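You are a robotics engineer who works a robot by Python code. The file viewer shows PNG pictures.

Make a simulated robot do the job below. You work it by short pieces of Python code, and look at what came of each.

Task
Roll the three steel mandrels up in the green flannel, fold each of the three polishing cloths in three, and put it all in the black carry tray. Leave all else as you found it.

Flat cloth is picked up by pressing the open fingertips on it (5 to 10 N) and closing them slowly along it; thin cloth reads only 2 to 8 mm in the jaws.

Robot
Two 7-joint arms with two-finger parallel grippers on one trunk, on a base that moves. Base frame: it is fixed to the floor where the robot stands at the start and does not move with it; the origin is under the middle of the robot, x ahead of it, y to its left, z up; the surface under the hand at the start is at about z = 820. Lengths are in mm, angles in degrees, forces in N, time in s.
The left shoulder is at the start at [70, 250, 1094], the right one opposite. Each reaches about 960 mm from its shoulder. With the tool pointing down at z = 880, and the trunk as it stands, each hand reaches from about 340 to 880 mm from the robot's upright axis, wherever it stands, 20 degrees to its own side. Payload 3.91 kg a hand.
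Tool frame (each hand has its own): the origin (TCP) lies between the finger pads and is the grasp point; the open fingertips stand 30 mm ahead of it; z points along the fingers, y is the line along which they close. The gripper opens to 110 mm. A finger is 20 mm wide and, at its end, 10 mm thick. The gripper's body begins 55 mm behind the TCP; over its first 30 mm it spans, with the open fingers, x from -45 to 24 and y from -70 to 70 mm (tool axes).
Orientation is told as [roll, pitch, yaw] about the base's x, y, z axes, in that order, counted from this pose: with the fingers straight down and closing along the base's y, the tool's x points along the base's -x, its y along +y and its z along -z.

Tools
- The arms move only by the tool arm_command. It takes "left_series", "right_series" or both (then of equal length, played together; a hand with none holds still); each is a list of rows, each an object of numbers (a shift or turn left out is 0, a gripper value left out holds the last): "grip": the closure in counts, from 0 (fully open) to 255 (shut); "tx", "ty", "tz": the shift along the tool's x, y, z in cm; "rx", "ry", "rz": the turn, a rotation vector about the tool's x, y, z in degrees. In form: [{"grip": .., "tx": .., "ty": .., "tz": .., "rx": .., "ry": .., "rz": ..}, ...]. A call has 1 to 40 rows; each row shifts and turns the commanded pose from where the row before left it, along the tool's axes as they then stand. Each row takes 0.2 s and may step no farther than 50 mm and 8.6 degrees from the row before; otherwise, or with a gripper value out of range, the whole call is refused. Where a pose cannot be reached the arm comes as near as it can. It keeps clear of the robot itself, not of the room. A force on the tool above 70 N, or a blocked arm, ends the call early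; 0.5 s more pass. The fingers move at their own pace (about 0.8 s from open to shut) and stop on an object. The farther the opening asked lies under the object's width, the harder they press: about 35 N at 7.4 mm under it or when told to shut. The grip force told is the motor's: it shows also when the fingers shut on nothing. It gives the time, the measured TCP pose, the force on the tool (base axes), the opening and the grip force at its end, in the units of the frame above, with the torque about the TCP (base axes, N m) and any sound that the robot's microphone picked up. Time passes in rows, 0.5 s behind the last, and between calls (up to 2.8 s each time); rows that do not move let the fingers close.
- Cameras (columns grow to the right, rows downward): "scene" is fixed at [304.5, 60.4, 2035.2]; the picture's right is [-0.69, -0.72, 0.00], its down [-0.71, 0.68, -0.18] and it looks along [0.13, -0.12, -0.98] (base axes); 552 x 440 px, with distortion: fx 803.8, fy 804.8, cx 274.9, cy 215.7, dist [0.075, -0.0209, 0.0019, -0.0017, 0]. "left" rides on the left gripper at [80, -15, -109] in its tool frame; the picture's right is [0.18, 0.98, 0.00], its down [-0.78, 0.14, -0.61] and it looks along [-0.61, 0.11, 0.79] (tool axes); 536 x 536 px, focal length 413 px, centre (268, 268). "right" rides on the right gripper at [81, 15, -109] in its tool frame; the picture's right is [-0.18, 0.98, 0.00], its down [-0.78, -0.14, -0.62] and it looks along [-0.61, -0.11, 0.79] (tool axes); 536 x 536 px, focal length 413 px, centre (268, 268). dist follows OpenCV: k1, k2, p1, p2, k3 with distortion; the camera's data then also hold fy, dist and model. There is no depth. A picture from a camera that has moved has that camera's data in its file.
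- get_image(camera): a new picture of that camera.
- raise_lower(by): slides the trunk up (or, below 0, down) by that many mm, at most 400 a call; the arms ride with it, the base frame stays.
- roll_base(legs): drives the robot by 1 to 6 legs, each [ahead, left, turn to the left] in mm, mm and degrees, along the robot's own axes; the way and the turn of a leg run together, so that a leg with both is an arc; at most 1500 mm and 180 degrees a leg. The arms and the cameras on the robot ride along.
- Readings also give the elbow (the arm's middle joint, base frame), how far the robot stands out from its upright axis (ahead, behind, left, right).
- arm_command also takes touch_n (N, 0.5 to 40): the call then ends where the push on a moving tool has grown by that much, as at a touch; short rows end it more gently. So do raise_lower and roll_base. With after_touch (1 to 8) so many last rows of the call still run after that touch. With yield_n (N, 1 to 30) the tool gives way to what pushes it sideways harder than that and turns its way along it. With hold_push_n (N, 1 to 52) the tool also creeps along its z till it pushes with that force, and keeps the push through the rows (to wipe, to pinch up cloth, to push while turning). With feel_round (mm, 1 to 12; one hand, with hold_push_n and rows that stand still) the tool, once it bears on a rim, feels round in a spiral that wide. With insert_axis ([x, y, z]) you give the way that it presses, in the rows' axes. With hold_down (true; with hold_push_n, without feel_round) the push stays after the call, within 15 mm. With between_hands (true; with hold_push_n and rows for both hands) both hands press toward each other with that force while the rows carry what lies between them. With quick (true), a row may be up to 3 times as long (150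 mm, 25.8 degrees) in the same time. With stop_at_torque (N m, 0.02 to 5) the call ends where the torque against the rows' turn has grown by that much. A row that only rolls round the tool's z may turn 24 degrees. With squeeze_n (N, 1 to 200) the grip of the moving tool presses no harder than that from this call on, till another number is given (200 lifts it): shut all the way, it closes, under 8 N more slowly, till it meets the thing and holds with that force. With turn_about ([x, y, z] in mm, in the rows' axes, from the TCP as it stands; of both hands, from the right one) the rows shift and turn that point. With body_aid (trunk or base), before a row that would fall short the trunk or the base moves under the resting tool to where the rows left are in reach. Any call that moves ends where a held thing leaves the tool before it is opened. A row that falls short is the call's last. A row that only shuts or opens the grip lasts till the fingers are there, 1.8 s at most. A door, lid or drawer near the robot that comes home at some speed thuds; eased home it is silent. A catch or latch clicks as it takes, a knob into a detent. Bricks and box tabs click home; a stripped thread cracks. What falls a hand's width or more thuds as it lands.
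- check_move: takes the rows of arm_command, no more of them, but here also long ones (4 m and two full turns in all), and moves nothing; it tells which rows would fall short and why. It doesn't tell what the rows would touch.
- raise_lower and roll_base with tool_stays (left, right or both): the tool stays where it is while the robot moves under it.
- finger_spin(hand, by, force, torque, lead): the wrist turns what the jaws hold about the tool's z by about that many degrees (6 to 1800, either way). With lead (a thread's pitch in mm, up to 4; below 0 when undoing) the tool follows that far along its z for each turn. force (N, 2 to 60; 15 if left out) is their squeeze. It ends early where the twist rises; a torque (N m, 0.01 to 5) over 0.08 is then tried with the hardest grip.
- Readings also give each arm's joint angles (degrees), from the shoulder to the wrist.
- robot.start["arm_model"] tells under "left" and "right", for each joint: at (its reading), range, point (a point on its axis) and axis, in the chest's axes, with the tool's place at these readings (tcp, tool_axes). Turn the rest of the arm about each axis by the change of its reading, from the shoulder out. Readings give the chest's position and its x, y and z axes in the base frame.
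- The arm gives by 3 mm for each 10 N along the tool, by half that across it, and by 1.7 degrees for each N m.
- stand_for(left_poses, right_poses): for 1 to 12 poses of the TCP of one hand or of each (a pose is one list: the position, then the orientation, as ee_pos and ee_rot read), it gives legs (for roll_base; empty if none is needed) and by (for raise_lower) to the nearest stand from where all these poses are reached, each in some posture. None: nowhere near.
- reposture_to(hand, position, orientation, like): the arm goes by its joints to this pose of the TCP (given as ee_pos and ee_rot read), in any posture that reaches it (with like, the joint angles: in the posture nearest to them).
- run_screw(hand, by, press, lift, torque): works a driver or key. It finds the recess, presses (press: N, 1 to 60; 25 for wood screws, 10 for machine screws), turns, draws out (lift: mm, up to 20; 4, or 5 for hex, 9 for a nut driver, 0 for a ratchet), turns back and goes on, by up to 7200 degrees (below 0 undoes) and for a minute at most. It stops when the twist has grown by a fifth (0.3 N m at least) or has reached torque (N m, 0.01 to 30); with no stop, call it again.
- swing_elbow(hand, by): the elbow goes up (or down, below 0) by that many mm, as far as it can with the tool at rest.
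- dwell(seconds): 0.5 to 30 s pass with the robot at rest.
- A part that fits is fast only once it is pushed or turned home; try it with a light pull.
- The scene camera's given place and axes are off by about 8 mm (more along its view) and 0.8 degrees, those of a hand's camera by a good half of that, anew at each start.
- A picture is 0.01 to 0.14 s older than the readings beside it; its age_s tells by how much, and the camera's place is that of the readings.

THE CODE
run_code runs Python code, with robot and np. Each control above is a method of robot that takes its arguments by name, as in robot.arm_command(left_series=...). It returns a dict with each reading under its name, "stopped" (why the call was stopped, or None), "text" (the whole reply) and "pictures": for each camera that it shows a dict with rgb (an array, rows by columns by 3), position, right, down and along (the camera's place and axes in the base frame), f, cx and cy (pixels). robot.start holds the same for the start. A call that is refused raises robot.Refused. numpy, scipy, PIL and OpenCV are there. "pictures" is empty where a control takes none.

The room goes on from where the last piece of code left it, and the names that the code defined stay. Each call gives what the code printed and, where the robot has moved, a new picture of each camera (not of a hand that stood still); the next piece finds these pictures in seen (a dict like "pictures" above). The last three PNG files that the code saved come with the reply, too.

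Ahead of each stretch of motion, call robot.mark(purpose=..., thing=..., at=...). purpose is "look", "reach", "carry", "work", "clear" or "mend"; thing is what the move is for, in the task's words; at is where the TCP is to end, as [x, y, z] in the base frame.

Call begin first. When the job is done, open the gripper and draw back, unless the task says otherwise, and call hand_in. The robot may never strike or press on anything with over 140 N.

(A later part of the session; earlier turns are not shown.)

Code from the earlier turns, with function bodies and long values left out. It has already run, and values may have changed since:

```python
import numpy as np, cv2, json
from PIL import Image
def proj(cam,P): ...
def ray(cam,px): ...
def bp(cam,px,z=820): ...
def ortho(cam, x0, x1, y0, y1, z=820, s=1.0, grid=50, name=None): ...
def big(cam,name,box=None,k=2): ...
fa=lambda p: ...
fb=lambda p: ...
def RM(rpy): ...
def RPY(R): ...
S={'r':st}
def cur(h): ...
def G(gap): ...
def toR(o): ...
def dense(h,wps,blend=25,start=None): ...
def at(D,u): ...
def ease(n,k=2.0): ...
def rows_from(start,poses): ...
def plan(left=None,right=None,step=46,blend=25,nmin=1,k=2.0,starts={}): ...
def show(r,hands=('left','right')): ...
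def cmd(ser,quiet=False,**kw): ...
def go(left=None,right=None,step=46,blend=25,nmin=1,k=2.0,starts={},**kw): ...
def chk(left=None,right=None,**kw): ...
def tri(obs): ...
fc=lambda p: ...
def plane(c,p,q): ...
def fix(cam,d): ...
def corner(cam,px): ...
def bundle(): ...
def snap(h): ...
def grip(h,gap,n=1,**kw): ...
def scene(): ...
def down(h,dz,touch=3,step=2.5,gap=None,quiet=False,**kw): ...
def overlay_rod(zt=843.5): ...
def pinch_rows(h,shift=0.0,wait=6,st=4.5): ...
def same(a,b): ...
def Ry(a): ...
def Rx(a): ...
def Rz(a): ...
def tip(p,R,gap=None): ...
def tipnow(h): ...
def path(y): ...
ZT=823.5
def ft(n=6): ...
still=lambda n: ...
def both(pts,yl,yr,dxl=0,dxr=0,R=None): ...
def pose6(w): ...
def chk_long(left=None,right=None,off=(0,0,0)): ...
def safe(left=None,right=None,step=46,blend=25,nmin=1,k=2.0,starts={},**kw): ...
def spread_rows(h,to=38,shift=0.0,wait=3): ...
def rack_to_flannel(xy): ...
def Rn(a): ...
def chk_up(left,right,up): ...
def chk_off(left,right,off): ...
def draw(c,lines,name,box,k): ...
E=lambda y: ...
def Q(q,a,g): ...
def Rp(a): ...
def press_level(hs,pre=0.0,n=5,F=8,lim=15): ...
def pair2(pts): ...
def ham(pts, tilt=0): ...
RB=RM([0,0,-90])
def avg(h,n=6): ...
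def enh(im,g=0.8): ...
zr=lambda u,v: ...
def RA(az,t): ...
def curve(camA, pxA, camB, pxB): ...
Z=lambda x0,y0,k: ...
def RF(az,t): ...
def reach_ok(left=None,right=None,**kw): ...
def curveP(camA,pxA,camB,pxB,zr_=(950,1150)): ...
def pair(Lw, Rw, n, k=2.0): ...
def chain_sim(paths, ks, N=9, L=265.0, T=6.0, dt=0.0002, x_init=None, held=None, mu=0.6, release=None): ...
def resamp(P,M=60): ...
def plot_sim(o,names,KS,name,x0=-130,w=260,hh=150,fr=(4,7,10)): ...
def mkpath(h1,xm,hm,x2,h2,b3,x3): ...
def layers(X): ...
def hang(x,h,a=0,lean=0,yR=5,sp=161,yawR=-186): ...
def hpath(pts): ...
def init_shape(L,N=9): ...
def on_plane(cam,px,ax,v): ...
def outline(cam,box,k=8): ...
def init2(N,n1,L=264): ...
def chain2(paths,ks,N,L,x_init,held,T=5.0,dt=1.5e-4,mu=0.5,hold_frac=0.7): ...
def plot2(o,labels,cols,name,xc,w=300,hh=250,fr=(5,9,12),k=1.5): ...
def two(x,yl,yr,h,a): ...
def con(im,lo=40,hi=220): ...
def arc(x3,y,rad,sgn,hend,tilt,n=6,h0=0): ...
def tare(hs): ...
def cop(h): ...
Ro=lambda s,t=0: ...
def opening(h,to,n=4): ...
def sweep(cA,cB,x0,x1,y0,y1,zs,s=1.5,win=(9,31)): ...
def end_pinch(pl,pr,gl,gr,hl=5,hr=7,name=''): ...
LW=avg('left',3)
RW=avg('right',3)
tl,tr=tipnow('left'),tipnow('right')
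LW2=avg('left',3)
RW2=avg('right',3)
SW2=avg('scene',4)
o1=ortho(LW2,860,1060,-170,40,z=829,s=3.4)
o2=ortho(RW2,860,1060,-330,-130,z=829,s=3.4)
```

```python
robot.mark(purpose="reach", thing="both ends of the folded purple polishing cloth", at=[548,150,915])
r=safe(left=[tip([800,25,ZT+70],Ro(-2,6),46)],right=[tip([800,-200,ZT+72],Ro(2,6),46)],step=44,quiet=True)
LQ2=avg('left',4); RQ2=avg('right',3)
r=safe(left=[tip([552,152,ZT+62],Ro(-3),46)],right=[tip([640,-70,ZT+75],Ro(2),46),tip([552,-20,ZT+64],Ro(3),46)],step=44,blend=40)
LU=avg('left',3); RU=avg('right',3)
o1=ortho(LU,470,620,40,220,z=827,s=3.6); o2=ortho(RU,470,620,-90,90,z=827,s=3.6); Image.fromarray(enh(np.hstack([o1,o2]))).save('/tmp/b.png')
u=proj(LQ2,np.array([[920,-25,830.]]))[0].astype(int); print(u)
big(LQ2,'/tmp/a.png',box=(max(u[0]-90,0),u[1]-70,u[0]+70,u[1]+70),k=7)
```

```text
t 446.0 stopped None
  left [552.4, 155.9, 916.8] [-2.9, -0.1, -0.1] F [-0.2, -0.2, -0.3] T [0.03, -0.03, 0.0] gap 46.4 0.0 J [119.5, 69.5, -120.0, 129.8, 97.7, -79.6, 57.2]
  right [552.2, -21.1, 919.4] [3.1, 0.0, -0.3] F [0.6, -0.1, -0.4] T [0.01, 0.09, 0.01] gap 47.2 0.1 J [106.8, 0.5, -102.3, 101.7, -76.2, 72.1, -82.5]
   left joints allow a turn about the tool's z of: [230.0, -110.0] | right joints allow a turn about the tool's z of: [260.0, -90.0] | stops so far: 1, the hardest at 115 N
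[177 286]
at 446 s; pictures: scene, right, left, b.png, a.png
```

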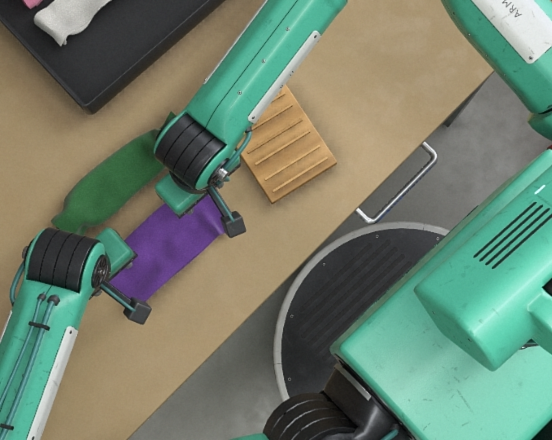

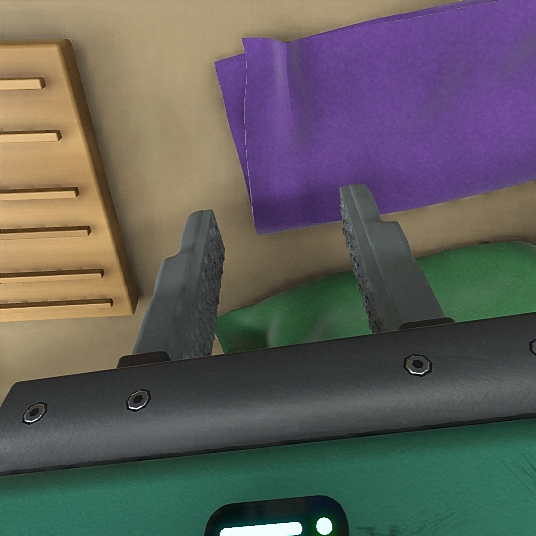

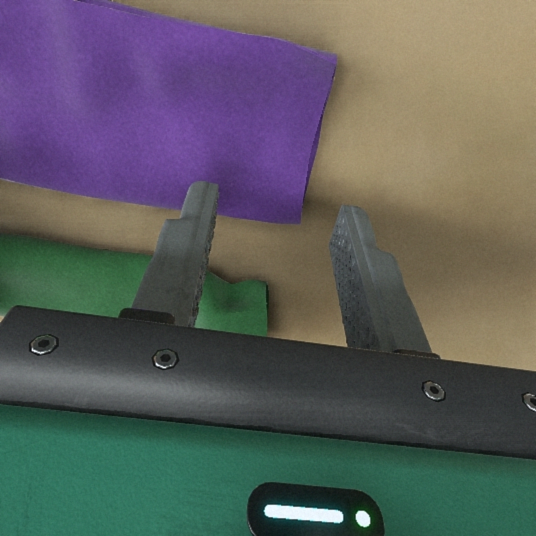

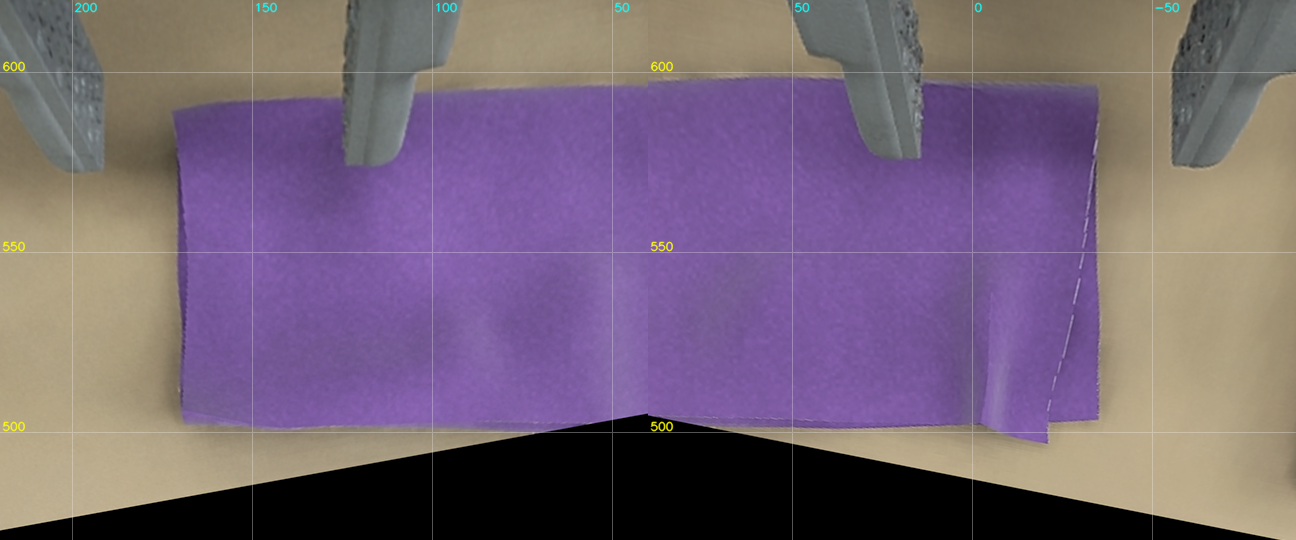

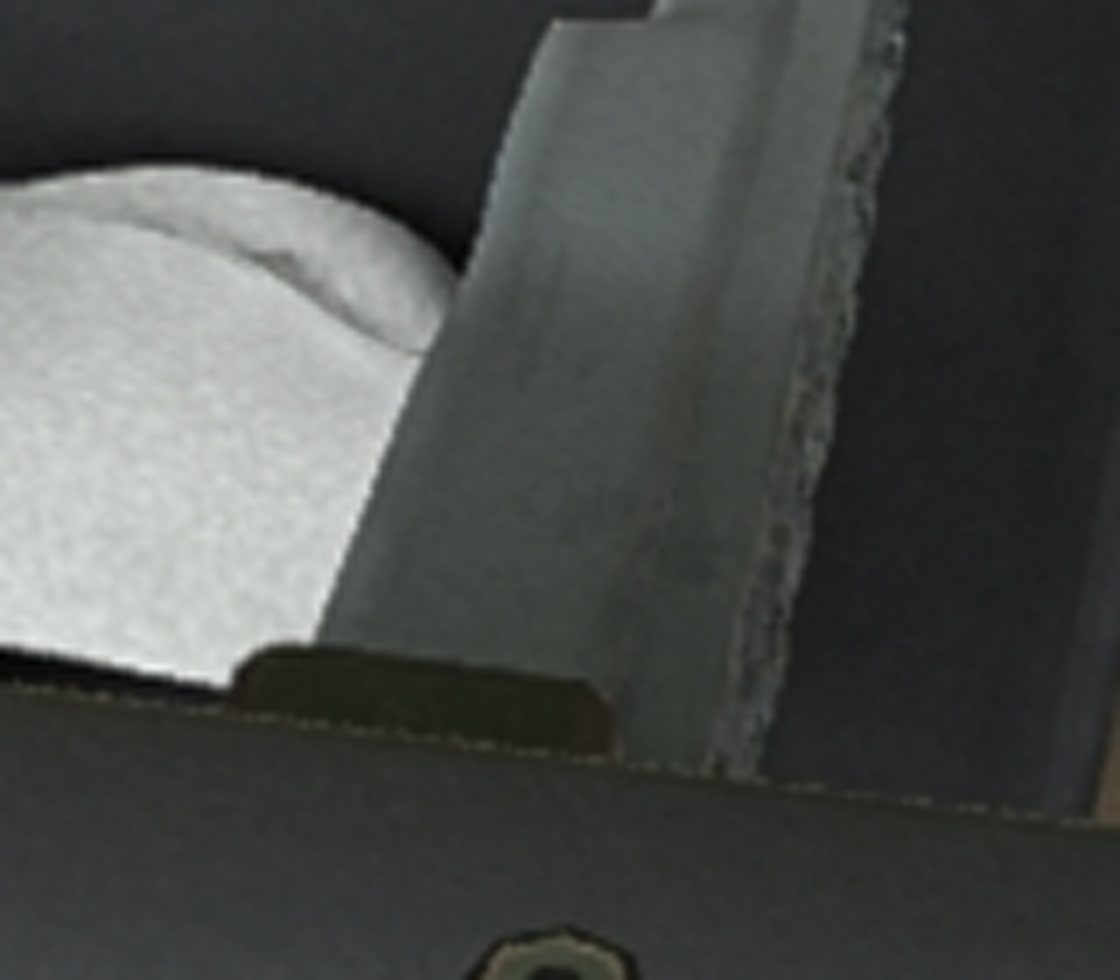

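```python
def lean_rows(h,g0,t0,t1=9.0):
    s=1 if h=='left' else -1; rows=[]; g=g0; t=t0
    for x in list(np.linspace(g0,14,9)[1:])+[8,4]:
        tn=min(t1,max(t0,t0*(g0+10)/(x+10))); dt=tn-t
        row=dict(ty=-s*(g-x)/20+s*3*np.radians(dt),rx=s*dt)
        if x>=14: row['grip']=G(x)
        elif x==8: row['grip']=255
        rows.append(row); g=x; t=tn
    return rows+still(2)
r=end_pinch((548,152),(548,-16),46,46,name='purple polishing cloth')
if all(abs(cop(h))<20 for h in ('left','right')) and 'leant' not in r['text']:
    r=cmd({'left_series':lean_rows('left',46,2.8),'right_series':lean_rows('right',46,2.8)},hold_push_n=7,squeeze_n=32)
    weak=[h for h in ('left','right') if r[h+'_finger_force']<25]
    if weak: r=cmd({h+'_series':[dict(grip=255),dict(tz=0.0)] for h in weak},squeeze_n=28)
LU=avg('left',3); RU=avg('right',3)
a=cv2.resize(LU['rgb'][60:340,150:390],None,fx=3,fy=3,interpolation=cv2.INTER_CUBIC); b=cv2.resize(RU['rgb'][60:340,160:400],None,fx=3,fy=3,interpolation=cv2.INTER_CUBIC)
Image.fromarray(con(np.hstack([b,a]),5,180)).save('/tmp/a.png')
```

```text
t 447.9 stopped None
  left [548.0, 152.6, 858.3] [-2.8, 0.0, -0.1] F [-0.4, -0.6, -0.3] T [0.07, -0.05, 0.01] gap 46.4 0.0 J [112.3, 68.7, -122.6, 130.3, 89.7, -73.5, 59.4]
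  right [547.8, -17.1, 860.5] [2.6, 0.0, 0.3] F [0.3, -0.2, -0.2] T [0.03, 0.06, 0.01] gap 47.2 0.1 J [102.8, -1.8, -107.3, 101.3, -80.9, 67.8, -81.0]
   left joints allow a turn about the tool's z of: [230.0, -110.0] | right joints allow a turn about the tool's z of: [270.0, -90.0] | stops so far: 1, the hardest at 115 N
t 449.5 stopped None
  left [548.1, 152.3, 851.9] [-2.8, -0.1, 0.0] F [-1.3, 0.9, 8.8] T [0.02, 0.01, 0.07] gap 46.2 0.0 J [111.2, 68.5, -122.8, 130.0, 88.9, -72.7, 59.6]
  right [547.7, -16.8, 853.6] [2.5, -0.1, 0.2] F [-0.3, -1.1, 7.3] T [-0.09, 0.0, 0.0] gap 47.2 0.0 J [102.2, -2.1, -107.9, 100.8, -81.5, 67.5, -81.0]
   left joints allow a turn about the tool's z of: [230.0, -110.0] | right joints allow a turn about the tool's z of: [270.0, -90.0] | stops so far: 1, the hardest at 115 N
cop -8.7 -13.5
t 452.1 stopped None
  left [548.7, 135.4, 852.4] [-8.8, 0.2, 0.0] F [0.1, 2.0, 5.3] T [0.08, -0.04, 0.01] gap 7.0 14.8 J [109.5, 69.2, -121.0, 129.7, 91.9, -68.5, 57.9]
  right [547.6, 0.2, 853.4] [8.8, -0.1, 0.3] F [-0.3, -3.4, 7.1] T [-0.03, 0.01, 0.0] gap 6.2 10.3 J [100.5, -1.1, -106.7, 101.4, -84.3, 62.9, -80.2]
   left joints allow a turn about the tool's z of: [230.0, -110.0] | right joints allow a turn about the tool's z of: [270.0, -90.0] | stops so far: 1, the hardest at 115 N
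t 452.6 stopped None
  left [548.3, 135.8, 852.4] [-9.0, -0.2, 0.0] F [0.0, 1.8, 5.2] T [0.13, -0.04, 0.01] gap 5.8 27.8 J [109.5, 69.5, -120.9, 130.0, 91.6, -68.2, 58.0]
  right [548.1, 1.2, 853.5] [8.7, -0.1, 0.4] F [0.2, -2.6, 4.6] T [0.01, 0.06, 0.02] gap 4.6 28.0 J [100.6, -1.3, -106.6, 101.2, -84.2, 63.0, -80.3]
   left joints allow a turn about the tool's z of: [230.0, -110.0] | right joints allow a turn about the tool's z of: [270.0, -90.0] | stops so far: 1, the hardest at 115 N
at 453 s; pictures: scene, right, left, a.png
```

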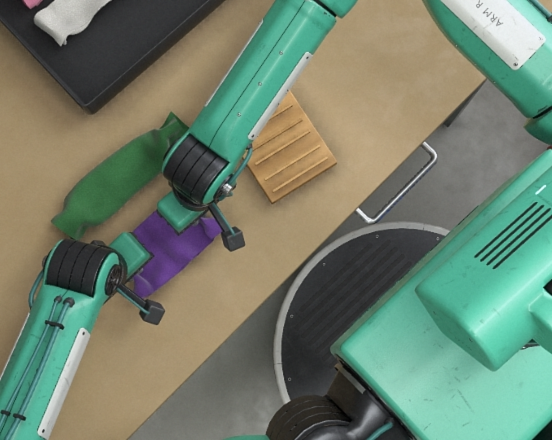

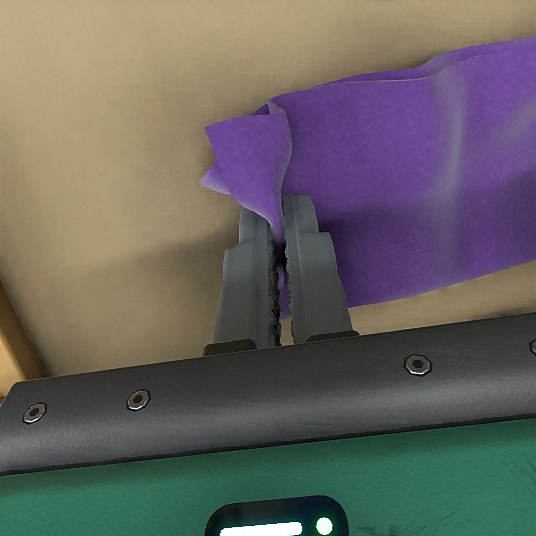

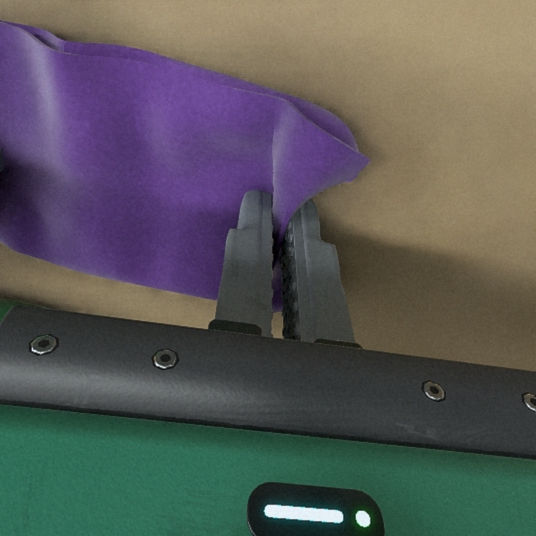

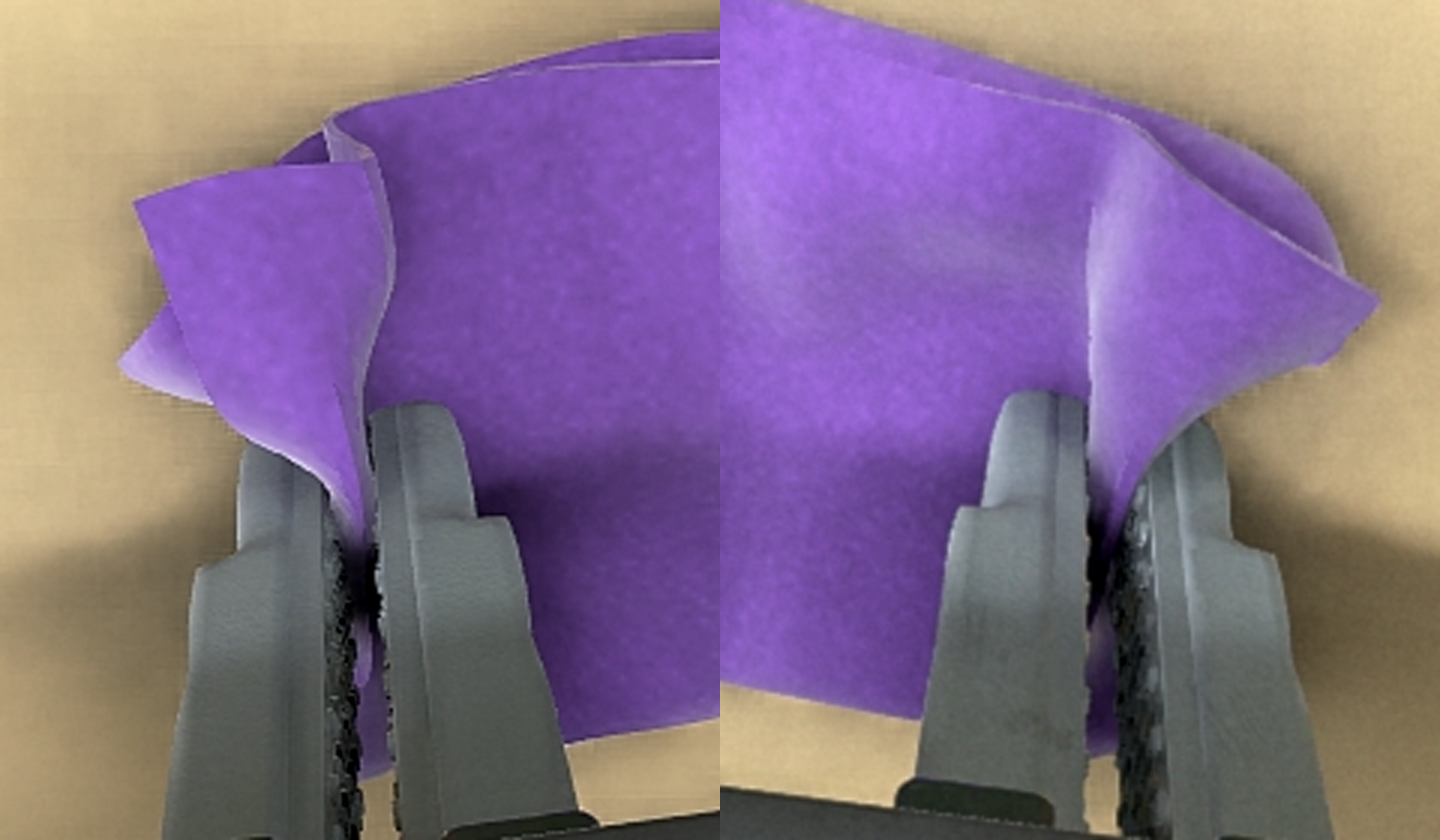

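```python
robot.mark(purpose="carry", thing="folded purple polishing cloth into the black carry tray", at=[836,-72,872])
tl,tr=tipnow('left'),tipnow('right'); sp=tl[1]-tr[1]; print(tl,tr,sp); sp2=sp+5
Lw=[tip([548,tl[1]+1,ZT+35],Ro(-9)),tip([580,tl[1]-20,ZT+100],Ro(-9)),tip([760,-50,ZT+110],Ro(-9)),tip([848,-77,ZT+85],Ro(-9)),tip([848,-77,ZT+50],Ro(-9))]
Rw=[tip([548,tr[1]-1,ZT+37],Ro(9)),tip([580,tl[1]-20-sp2,ZT+102],Ro(9)),tip([760,-50-sp2,ZT+112],Ro(9)),tip([849,-77-sp2,ZT+88],Ro(9)),tip([849,-77-sp2,ZT+53],Ro(9))]
r=safe(left=Lw,right=Rw,step=30,k=2.2,blend=35)
LU=avg('left',3); RU=avg('right',3)
Image.fromarray(cv2.resize(np.hstack([RU['rgb'][0:340,120:536],LU['rgb'][0:340,0:416]]),None,fx=1.8,fy=1.8,interpolation=cv2.INTER_CUBIC)).save('/tmp/a.png')
```

```text
[548.4 130.9 822.8] [548.12   5.53 823.81] 125.3692789294565
t 457.7 stopped None
  left [847.4, -73.4, 898.4] [-9.1, 0.3, 0.0] F [0.0, -0.8, -0.6] T [0.11, 0.0, 0.01] gap 5.5 26.8 J [100.1, 18.6, -109.1, 66.6, 112.0, -73.2, 43.7]
  right [848.1, -212.5, 901.4] [9.1, 0.2, 0.0] F [0.7, 0.2, 0.0] T [-0.03, 0.1, 0.04] gap 4.6 27.9 J [96.0, 15.9, -101.1, 64.1, -74.3, 77.4, -134.2]
   left joints allow a turn about the tool's z of: [210.0, -140.0] | right joints allow a turn about the tool's z of: [320.0, -30.0] | stops so far: 1, the hardest at 115 N
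at 458 s; pictures: scene, right, left, a.png
```

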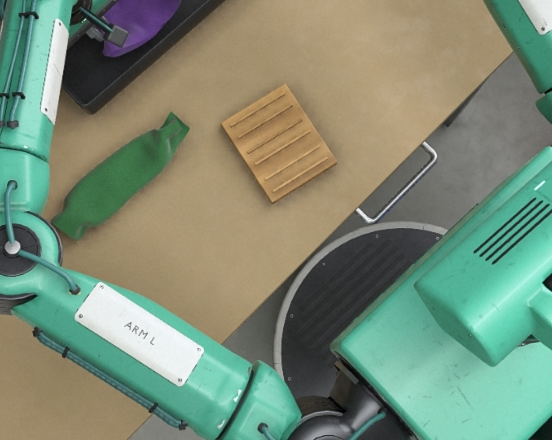

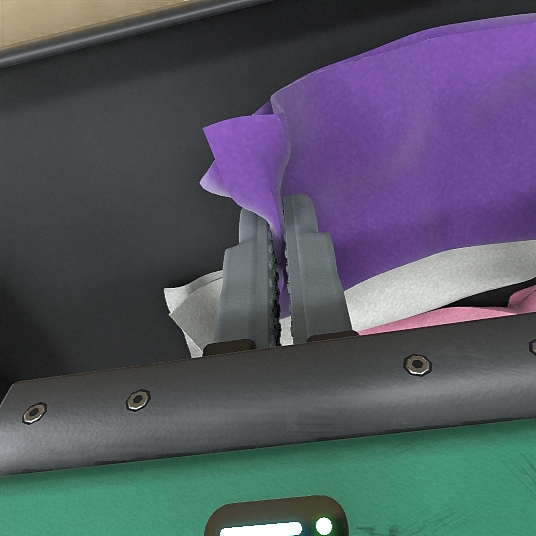

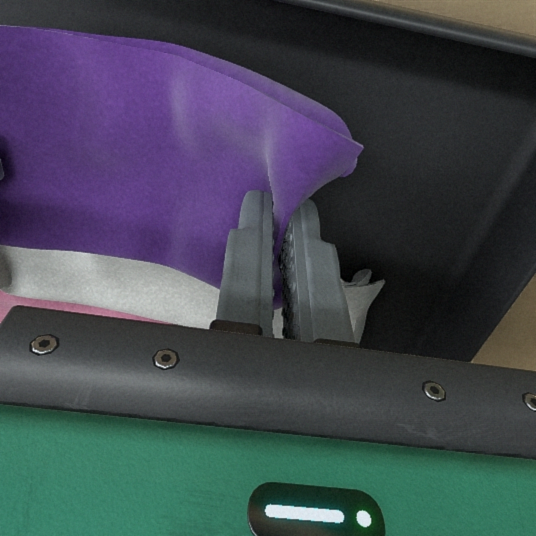

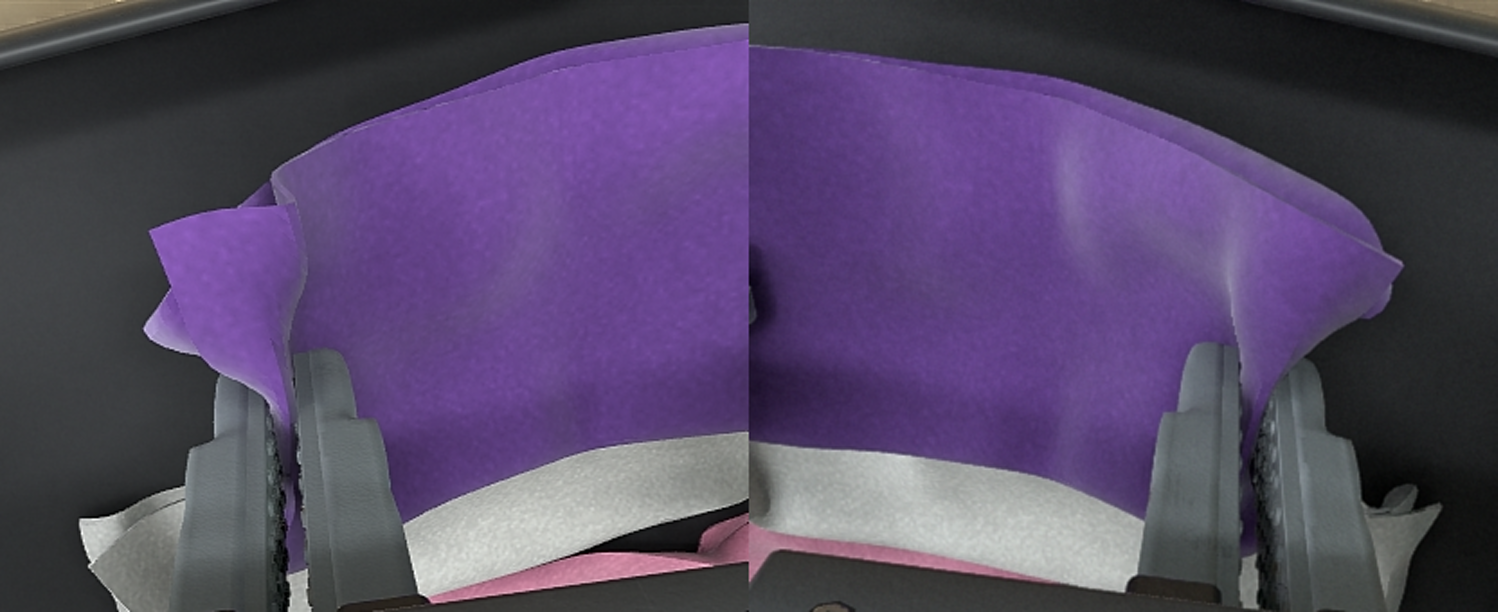

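```python
yr=-77-sp2
r=safe(left=[tip([837,-75,840],Ro(-7))],right=[tip([838,yr-2,843],Ro(7))],step=12,k=3)
robot.mark(purpose="clear", thing="folded purple polishing cloth in the tray", at=[835,-50,920])
r=cmd({'left_series':[dict(grip=G(46),ty=0.9,rx=-2),dict(ty=0.9,rx=-2),dict(tz=0.0)],'right_series':[dict(grip=G(46),ty=-0.9,rx=2),dict(ty=-0.9,rx=2),dict(tz=0.0)]},squeeze_n=200,quiet=True)
tl,tr=tipnow('left'),tipnow('right')
r=safe(left=[tip(tl+[0,3,55],Ro(-1))],right=[tip(tr+[0,-3,55],Ro(1))],step=25)
LU=avg('left',3); RU=avg('right',3); SU=avg('scene',3)
o1=ortho(LU,770,980,-170,40,z=829,s=3.2); o2=ortho(RU,770,980,-330,-120,z=829,s=3.2); Image.fromarray(np.hstack([o1,o2])).save('/tmp/b.png')
```

```text
t 459.1 stopped None
  left [836.6, -71.4, 868.8] [-7.3, 0.1, -0.1] F [-0.3, -0.1, -0.2] T [0.02, -0.04, 0.01] gap 5.5 26.4 J [98.6, 19.2, -110.3, 69.4, 109.2, -71.3, 46.0]
  right [838.0, -212.8, 872.8] [7.2, 0.2, 0.0] F [0.6, -0.5, 0.1] T [0.05, 0.1, 0.03] gap 4.6 28.1 J [94.6, 16.1, -102.7, 66.4, -76.5, 75.9, -132.1]
   left joints allow a turn about the tool's z of: [220.0, -130.0] | right joints allow a turn about the tool's z of: [320.0, -40.0] | stops so far: 1, the hardest at 115 N
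t 461.6 stopped None
  left [837.3, -52.2, 922.5] [-0.9, 0.0, -0.1] F [-0.6, -0.6, -0.6] T [0.06, -0.08, 0.0] gap 46.1 0.0 J [104.2, 18.7, -111.6, 69.3, 109.3, -78.6, 46.5]
  right [838.5, -233.3, 925.5] [1.1, -0.1, 0.0] F [0.5, -0.2, -0.2] T [0.02, 0.07, 0.0] gap 46.0 0.1 J [100.4, 15.9, -104.3, 66.6, -75.8, 82.6, -131.8]
   left joints allow a turn about the tool's z of: [220.0, -140.0] | right joints allow a turn about the tool's z of: [320.0, -40.0] | stops so far: 1, the hardest at 115 N
at 462 s; pictures: scene, right, left, b.png
```

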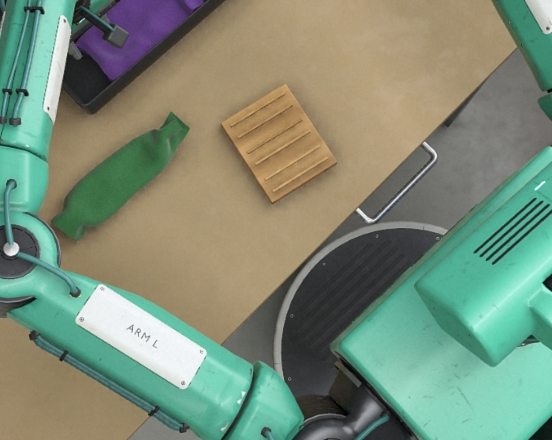

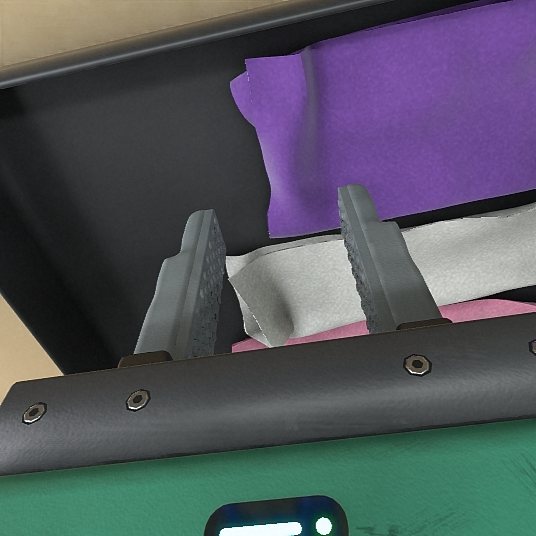

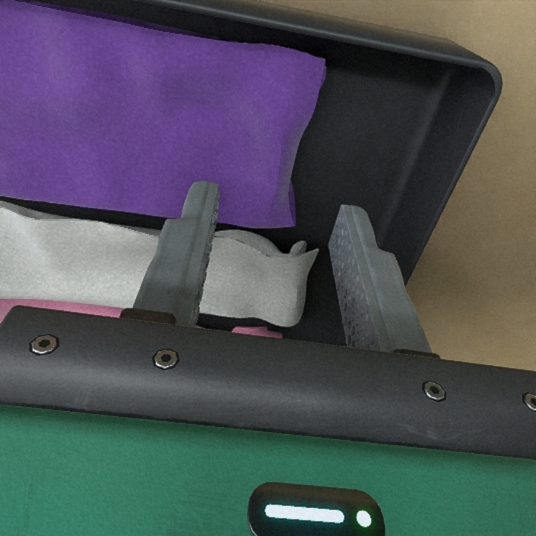

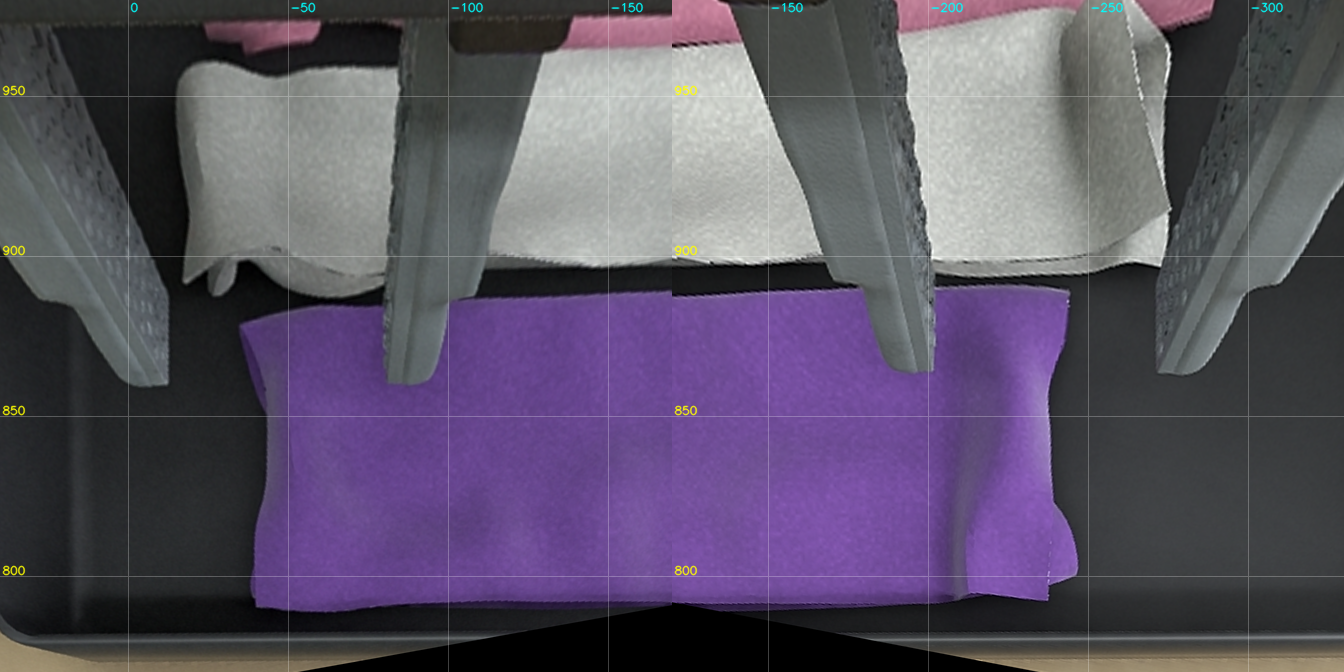

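```python
robot.mark(purpose="reach", thing="both ends of the green flannel roll", at=[667,152,915])
r=safe(left=[tip([790,20,ZT+90],RM([0,0,-25]),55),tip([667,152,ZT+62],RB,78)],right=[tip([790,-185,ZT+92],RM([0,0,-25]),55),tip([674,-63,ZT+64],RB,78)],step=44,blend=40)
LG=avg('left',3); RG_=avg('right',3); SG=avg('scene',3)
o1=ortho(LG,600,750,60,220,z=832,s=3.6); o2=ortho(RG_,600,750,-130,30,z=832,s=3.6); Image.fromarray(np.hstack([o1,o2])).save('/tmp/b.png')
ortho(SU,600,750,-130,220,z=835,s=3.3,name='/tmp/a.png');
```

```text
t 465.5 stopped None
  left [666.6, 152.0, 917.3] [-0.3, 0.2, -89.9] F [-0.7, -0.4, -0.3] T [0.03, -0.09, 0.0] gap 78.2 0.1 J [109.7, 57.2, -112.0, 110.0, 98.1, -81.8, -39.4]
  right [674.0, -62.6, 918.4] [0.3, 0.4, -90.3] F [0.2, -0.6, 0.0] T [0.08, 0.03, 0.0] gap 78.0 0.0 J [109.0, 2.7, -110.6, 86.6, -69.4, 72.1, -12.7]
   left joints allow a turn about the tool's z of: [130.0, -210.0] | right joints allow a turn about the tool's z of: [210.0, -160.0] | stops so far: 1, the hardest at 115 N
at 466 s; pictures: scene, right, left, b.png, a.png
```

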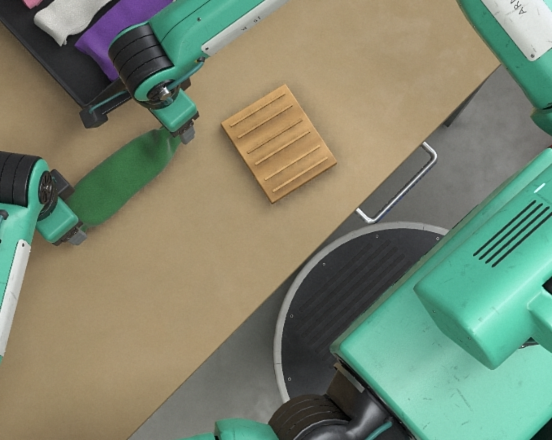

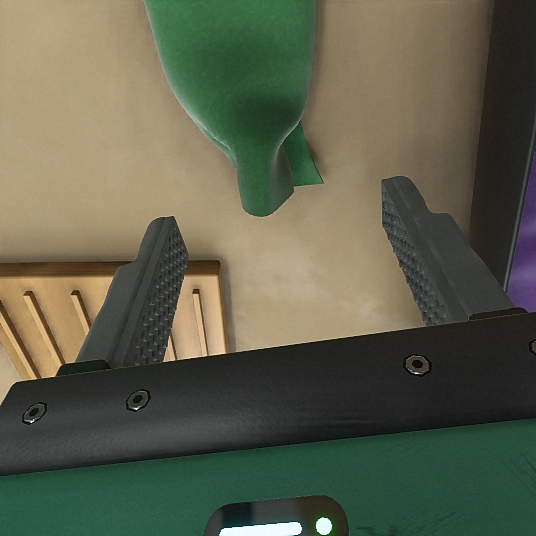

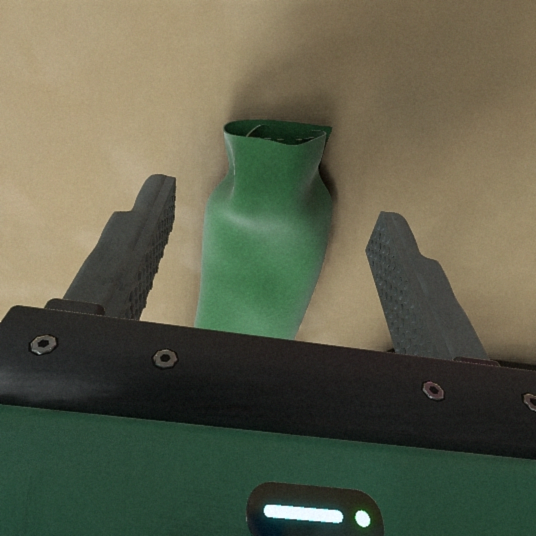

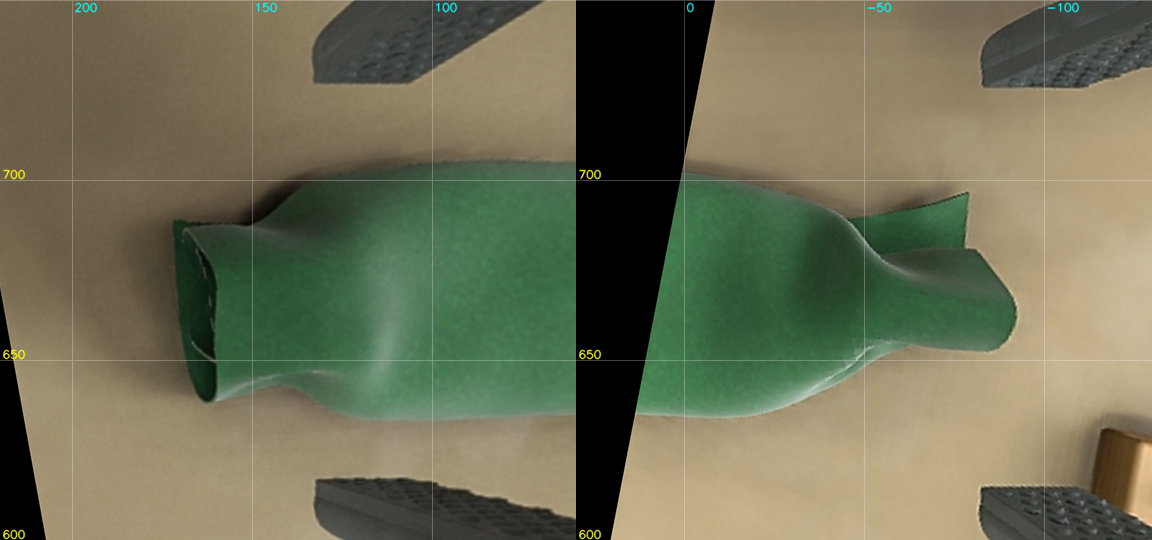

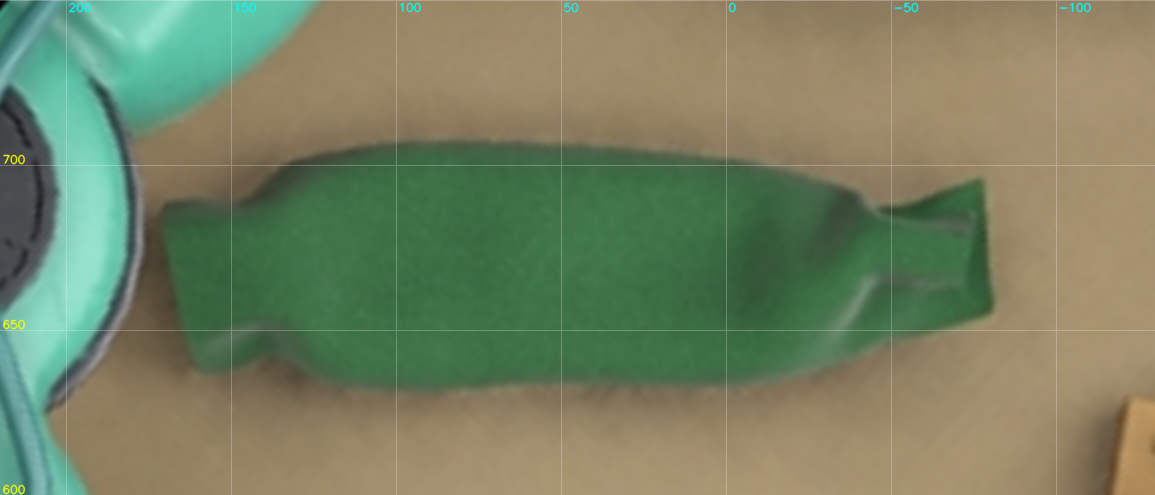

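```python
robot.mark(purpose="reach", thing="both ends of the green flannel roll", at=[665,151,853])
r=safe(left=[tip([665,151,ZT+20],RB,76),tip([665,151,ZT+0.3],RB,76)],right=[tip([671,-61,ZT+22],RB,72),tip([671,-61,ZT+1.8],RB,72)],step=18,k=3)
if max(r['left_ft_force'][2],r['right_ft_force'][2])<6:
    gs=[66,59,52,45,38,31,24,17]
    r=cmd({h+'_series':[dict(grip=G(g)) for g in gs]+[dict(grip=255),dict(tz=0.0),dict(tz=0.0),dict(tz=0.0)] for h in ('left','right')},squeeze_n=22)
    weak=[h for h in ('left','right') if r[h+'_finger_force']<16]
    if weak: r=cmd({h+'_series':[dict(grip=255),dict(tz=0.0),dict(tz=0.0)] for h in weak},squeeze_n=24)
LG=avg('left',3); RG_=avg('right',3)
a=cv2.resize(LG['rgb'][100:340,170:390],None,fx=3,fy=3,interpolation=cv2.INTER_CUBIC); b=cv2.resize(RG_['rgb'][100:340,170:390],None,fx=3,fy=3,interpolation=cv2.INTER_CUBIC)
Image.fromarray(con(np.hstack([a,b]),5,180)).save('/tmp/a.png')
```

```text
t 467.0 stopped None
  left [665.7, 150.9, 853.4] [0.7, 0.2, -89.8] F [-0.3, -0.7, -0.2] T [0.07, -0.04, 0.01] gap 75.2 0.1 J [104.8, 56.7, -115.4, 110.6, 92.2, -74.8, -37.6]
  right [671.6, -61.6, 855.6] [0.1, 0.0, -89.7] F [0.6, 0.0, 0.0] T [-0.01, 0.09, 0.01] gap 72.0 0.1 J [104.2, 1.3, -113.8, 86.4, -73.5, 68.2, -11.7]
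   left joints allow a turn about the tool's z of: [130.0, -210.0] | right joints allow a turn about the tool's z of: [210.0, -160.0] | stops so far: 1, the hardest at 115 N
t 481.1 stopped None
  left [665.5, 150.9, 853.7] [0.5, -0.1, -89.9] F [-0.8, -0.7, 2.2] T [-0.01, -0.01, 0.0] gap 6.1 24.0 J [104.5, 56.9, -115.0, 110.3, 92.5, -74.8, -38.0]
  right [671.9, -61.2, 856.1] [-0.2, 0.1, -89.6] F [-0.2, 0.1, 2.0] T [0.04, 0.08, 0.01] gap 4.9 22.1 J [104.0, 1.3, -113.6, 86.0, -73.2, 68.4, -12.2]
   left joints allow a turn about the tool's z of: [130.0, -210.0] | right joints allow a turn about the tool's z of: [210.0, -160.0] | stops so far: 1, the hardest at 115 N
at 481 s; pictures: scene, right, left, a.png
```

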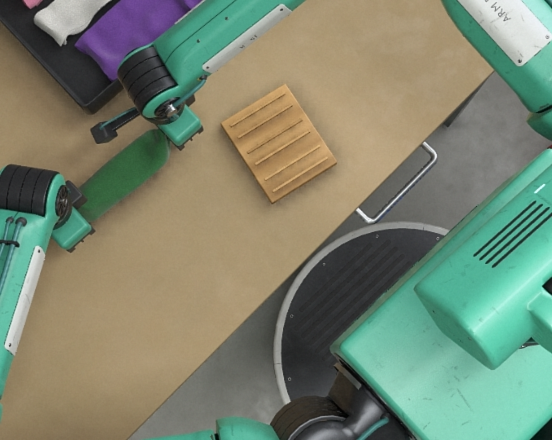

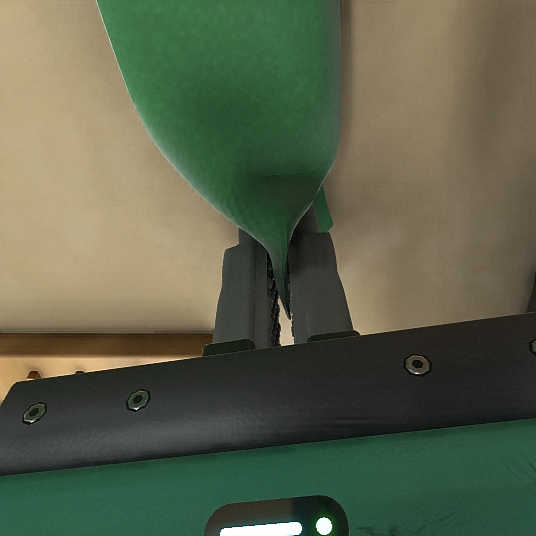

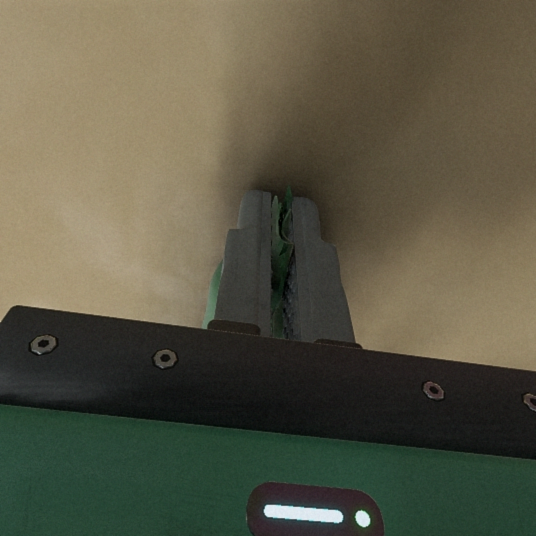

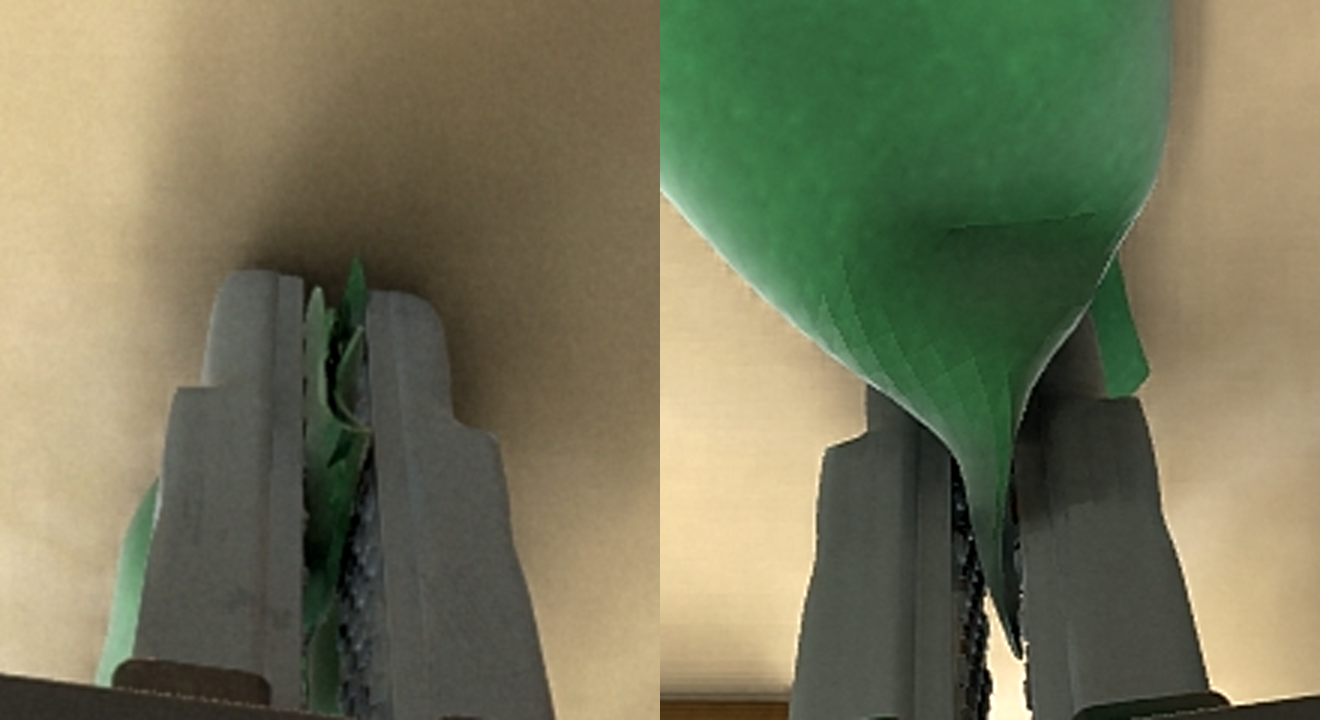

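```python
def ham2(x,y,h,s,psi,rl=0,fl=0,rr=0,fr=0):
    d=np.array([-np.sin(np.radians(psi)),np.cos(np.radians(psi))]); R=RM([0,0,-90+psi]); c=np.array([x,y])
    return tip([*(c+s*d),ZT+h],Rx(-rl)@Ry(-fl)@R), tip([*(c-s*d),ZT+h+2.5],Rx(rr)@Ry(-fr)@R)
def armpts(h,w,ez):
    r=S['r']; ch=np.array(r['chest position']) if 'chest position' in r else np.array([118,-152,1090.])
    sgn=1 if h=='left' else -1; Sh=ch+[66,250*sgn,0]; p,R=w[0],w[1]; W=p-190*R[:,2]
    D=np.linalg.norm(W-Sh); u=(W-Sh)/D; a=(400.5**2-370.5**2+D*D)/(2*D); rad=np.sqrt(max(400.5**2-a*a,0)); c=Sh+a*u
    v=np.cross([0,0,1],u)*sgn; v/=np.linalg.norm(v); up=np.cross(u,v)*sgn; E=c+rad*(np.cos(ez)*v+np.sin(ez)*up)
    seg=lambda A,B,r_:[(A+(B-A)*t,r_) for t in np.linspace(0,1,12)]
    P=seg(E,W,50)+seg(W,p-100*R[:,2],45)+seg(p-75*R[:,2]-40*R[:,1]-10*R[:,0],p-75*R[:,2]+40*R[:,1]-10*R[:,0],38)+seg(W+40*R[:,2],p+R@np.array([80,-15*sgn,-109.]),22)
    return P,D
def clear(w):
    best=[]
    for ez in (0.0,0.4):
        A,DA=armpts('left',w[0],ez); Bq,DB=armpts('right',w[1],ez)
        best.append(min(np.linalg.norm(a-b)-ra-rb for a,ra in A for b,rb in Bq))
    return np.round(best),round(DA),round(DB)
PTH=[(668,45,30,103,1.5),(675,38,100,102,3),(760,-90,118,102,25,6,0,2,4),(850,-235,118,102,58,17,5,6,15),(908,-310,108,102,85,24,9,8,25),(914,-318,78,102,90,25,10,8,26),(914,-338,12,103,90,25,10,8,26)]
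for q in PTH: print(q,clear(ham2(*q)))
W=[ham2(*q) for q in PTH]; print(chk_off([w[0] for w in W],[w[1] for w in W],np.zeros(3)))
print(S['r']['left_elbow'],S['r']['right_elbow'],S['r'].get('chest position'))
```

```text
(668, 45, 30, 103, 1.5) (array([60., 60.]), 480, 593)
(675, 38, 100, 102, 3) (array([58., 58.]), 486, 600)
(760, -90, 118, 102, 25, 6, 0, 2, 4) (array([70., 70.]), 538, 640)
(850, -235, 118, 102, 58, 17, 5, 6, 15) (array([58., 58.]), 597, 700)
(908, -310, 108, 102, 85, 24, 9, 8, 25) (array([26., 26.]), 660, 730)
(914, -318, 78, 102, 90, 25, 10, 8, 26) (array([22., 22.]), 666, 732)
(914, -338, 12, 103, 90, 25, 10, 8, 26) (array([24., 24.]), 678, 733)
every row is in reach
[422.0, 418.0, 1139.0] [579.1, -398.2, 1177.9] [124.2, -153.3, 1088.5]
at 481 s; pictures: scene
```

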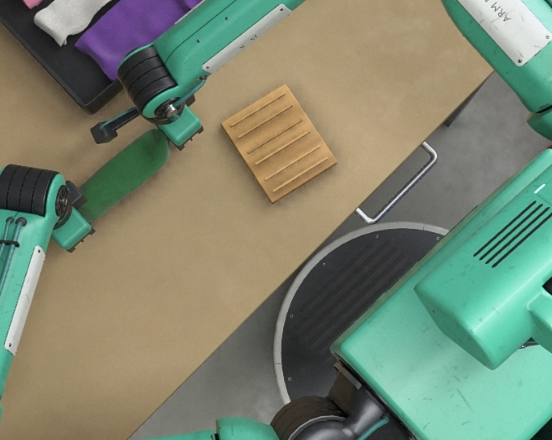

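```python
robot.mark(purpose="carry", thing="green flannel roll to the black carry tray", at=[800,-300,930])
def hmove(pts,n,k=3):
    W=[ham2(*q) for q in pts]; ser,d=pair([w[0] for w in W],[w[1] for w in W],n,k); t=robot.check_move(**ser)['text']; print(d.min().round(),d.max().round(),t[:150])
    if 'every row is in reach' not in t: raise SystemExit
    return cmd(ser)
r=hmove([(668,45,35,103,1.5),(672,41,85,102,2)],10)
print('load',r['left_ft_force'][2]+r['right_ft_force'][2])
if r['stopped'] is None and r['left_ft_force'][2]<-2.5 and r['right_ft_force'][2]<-2.5:
    r=hmove([(715,-20,116,102,12,3,0,1,2),(790,-135,120,102,37,11,2,4,9),(860,-250,118,102,63,19,6,6,17)],24)
    print(r['left_elbow'],r['right_elbow'])
SG=scene(); big(SG,'/tmp/a.png',box=(0,0,300,200),k=3)
```

```text
204.0 212.0 every row is in reach
t 483.5 stopped None
  left [667.8, 142.4, 937.8] [0.1, 0.0, -88.1] F [-0.5, -1.0, -3.9] T [0.11, -0.06, 0.01] gap 5.6 22.1 J [111.6, 56.3, -111.1, 110.1, 99.8, -83.1, -36.6]
  right [674.6, -60.8, 941.5] [0.2, 0.0, -88.3] F [0.0, 0.5, -4.0] T [-0.04, 0.04, -0.01] gap 4.7 20.6 J [110.3, 2.7, -108.8, 85.9, -68.2, 74.7, -15.1]
   left joints allow a turn about the tool's z of: [130.0, -210.0] | right joints allow a turn about the tool's z of: [210.0, -160.0] | stops so far: 1, the hardest at 115 N
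load -7.9
203.0 205.0 every row is in reach
t 488.8 stopped None
  left [766.4, -195.5, 969.7] [-14.6, -14.0, -24.2] F [1.4, -1.5, -4.0] T [0.11, 0.03, 0.03] gap 5.3 22.1 J [107.4, 16.9, -105.7, 84.8, 110.0, -61.4, 37.8]
  right [942.4, -299.7, 974.7] [13.1, -12.9, -29.4] F [-1.8, 0.0, -3.9] T [0.11, 0.04, 0.0] gap 4.6 20.8 J [102.5, 18.3, -104.9, 55.9, -80.4, 70.3, -115.5]
   left joints allow a turn about the tool's z of: [210.0, -160.0] | right joints allow a turn about the tool's z of: [290.0, -50.0] | stops so far: 1, the hardest at 115 N
[564.9, 189.9, 1200.0] [565.8, -514.9, 1167.9]
at 489 s; pictures: scene, right, left, a.png
```

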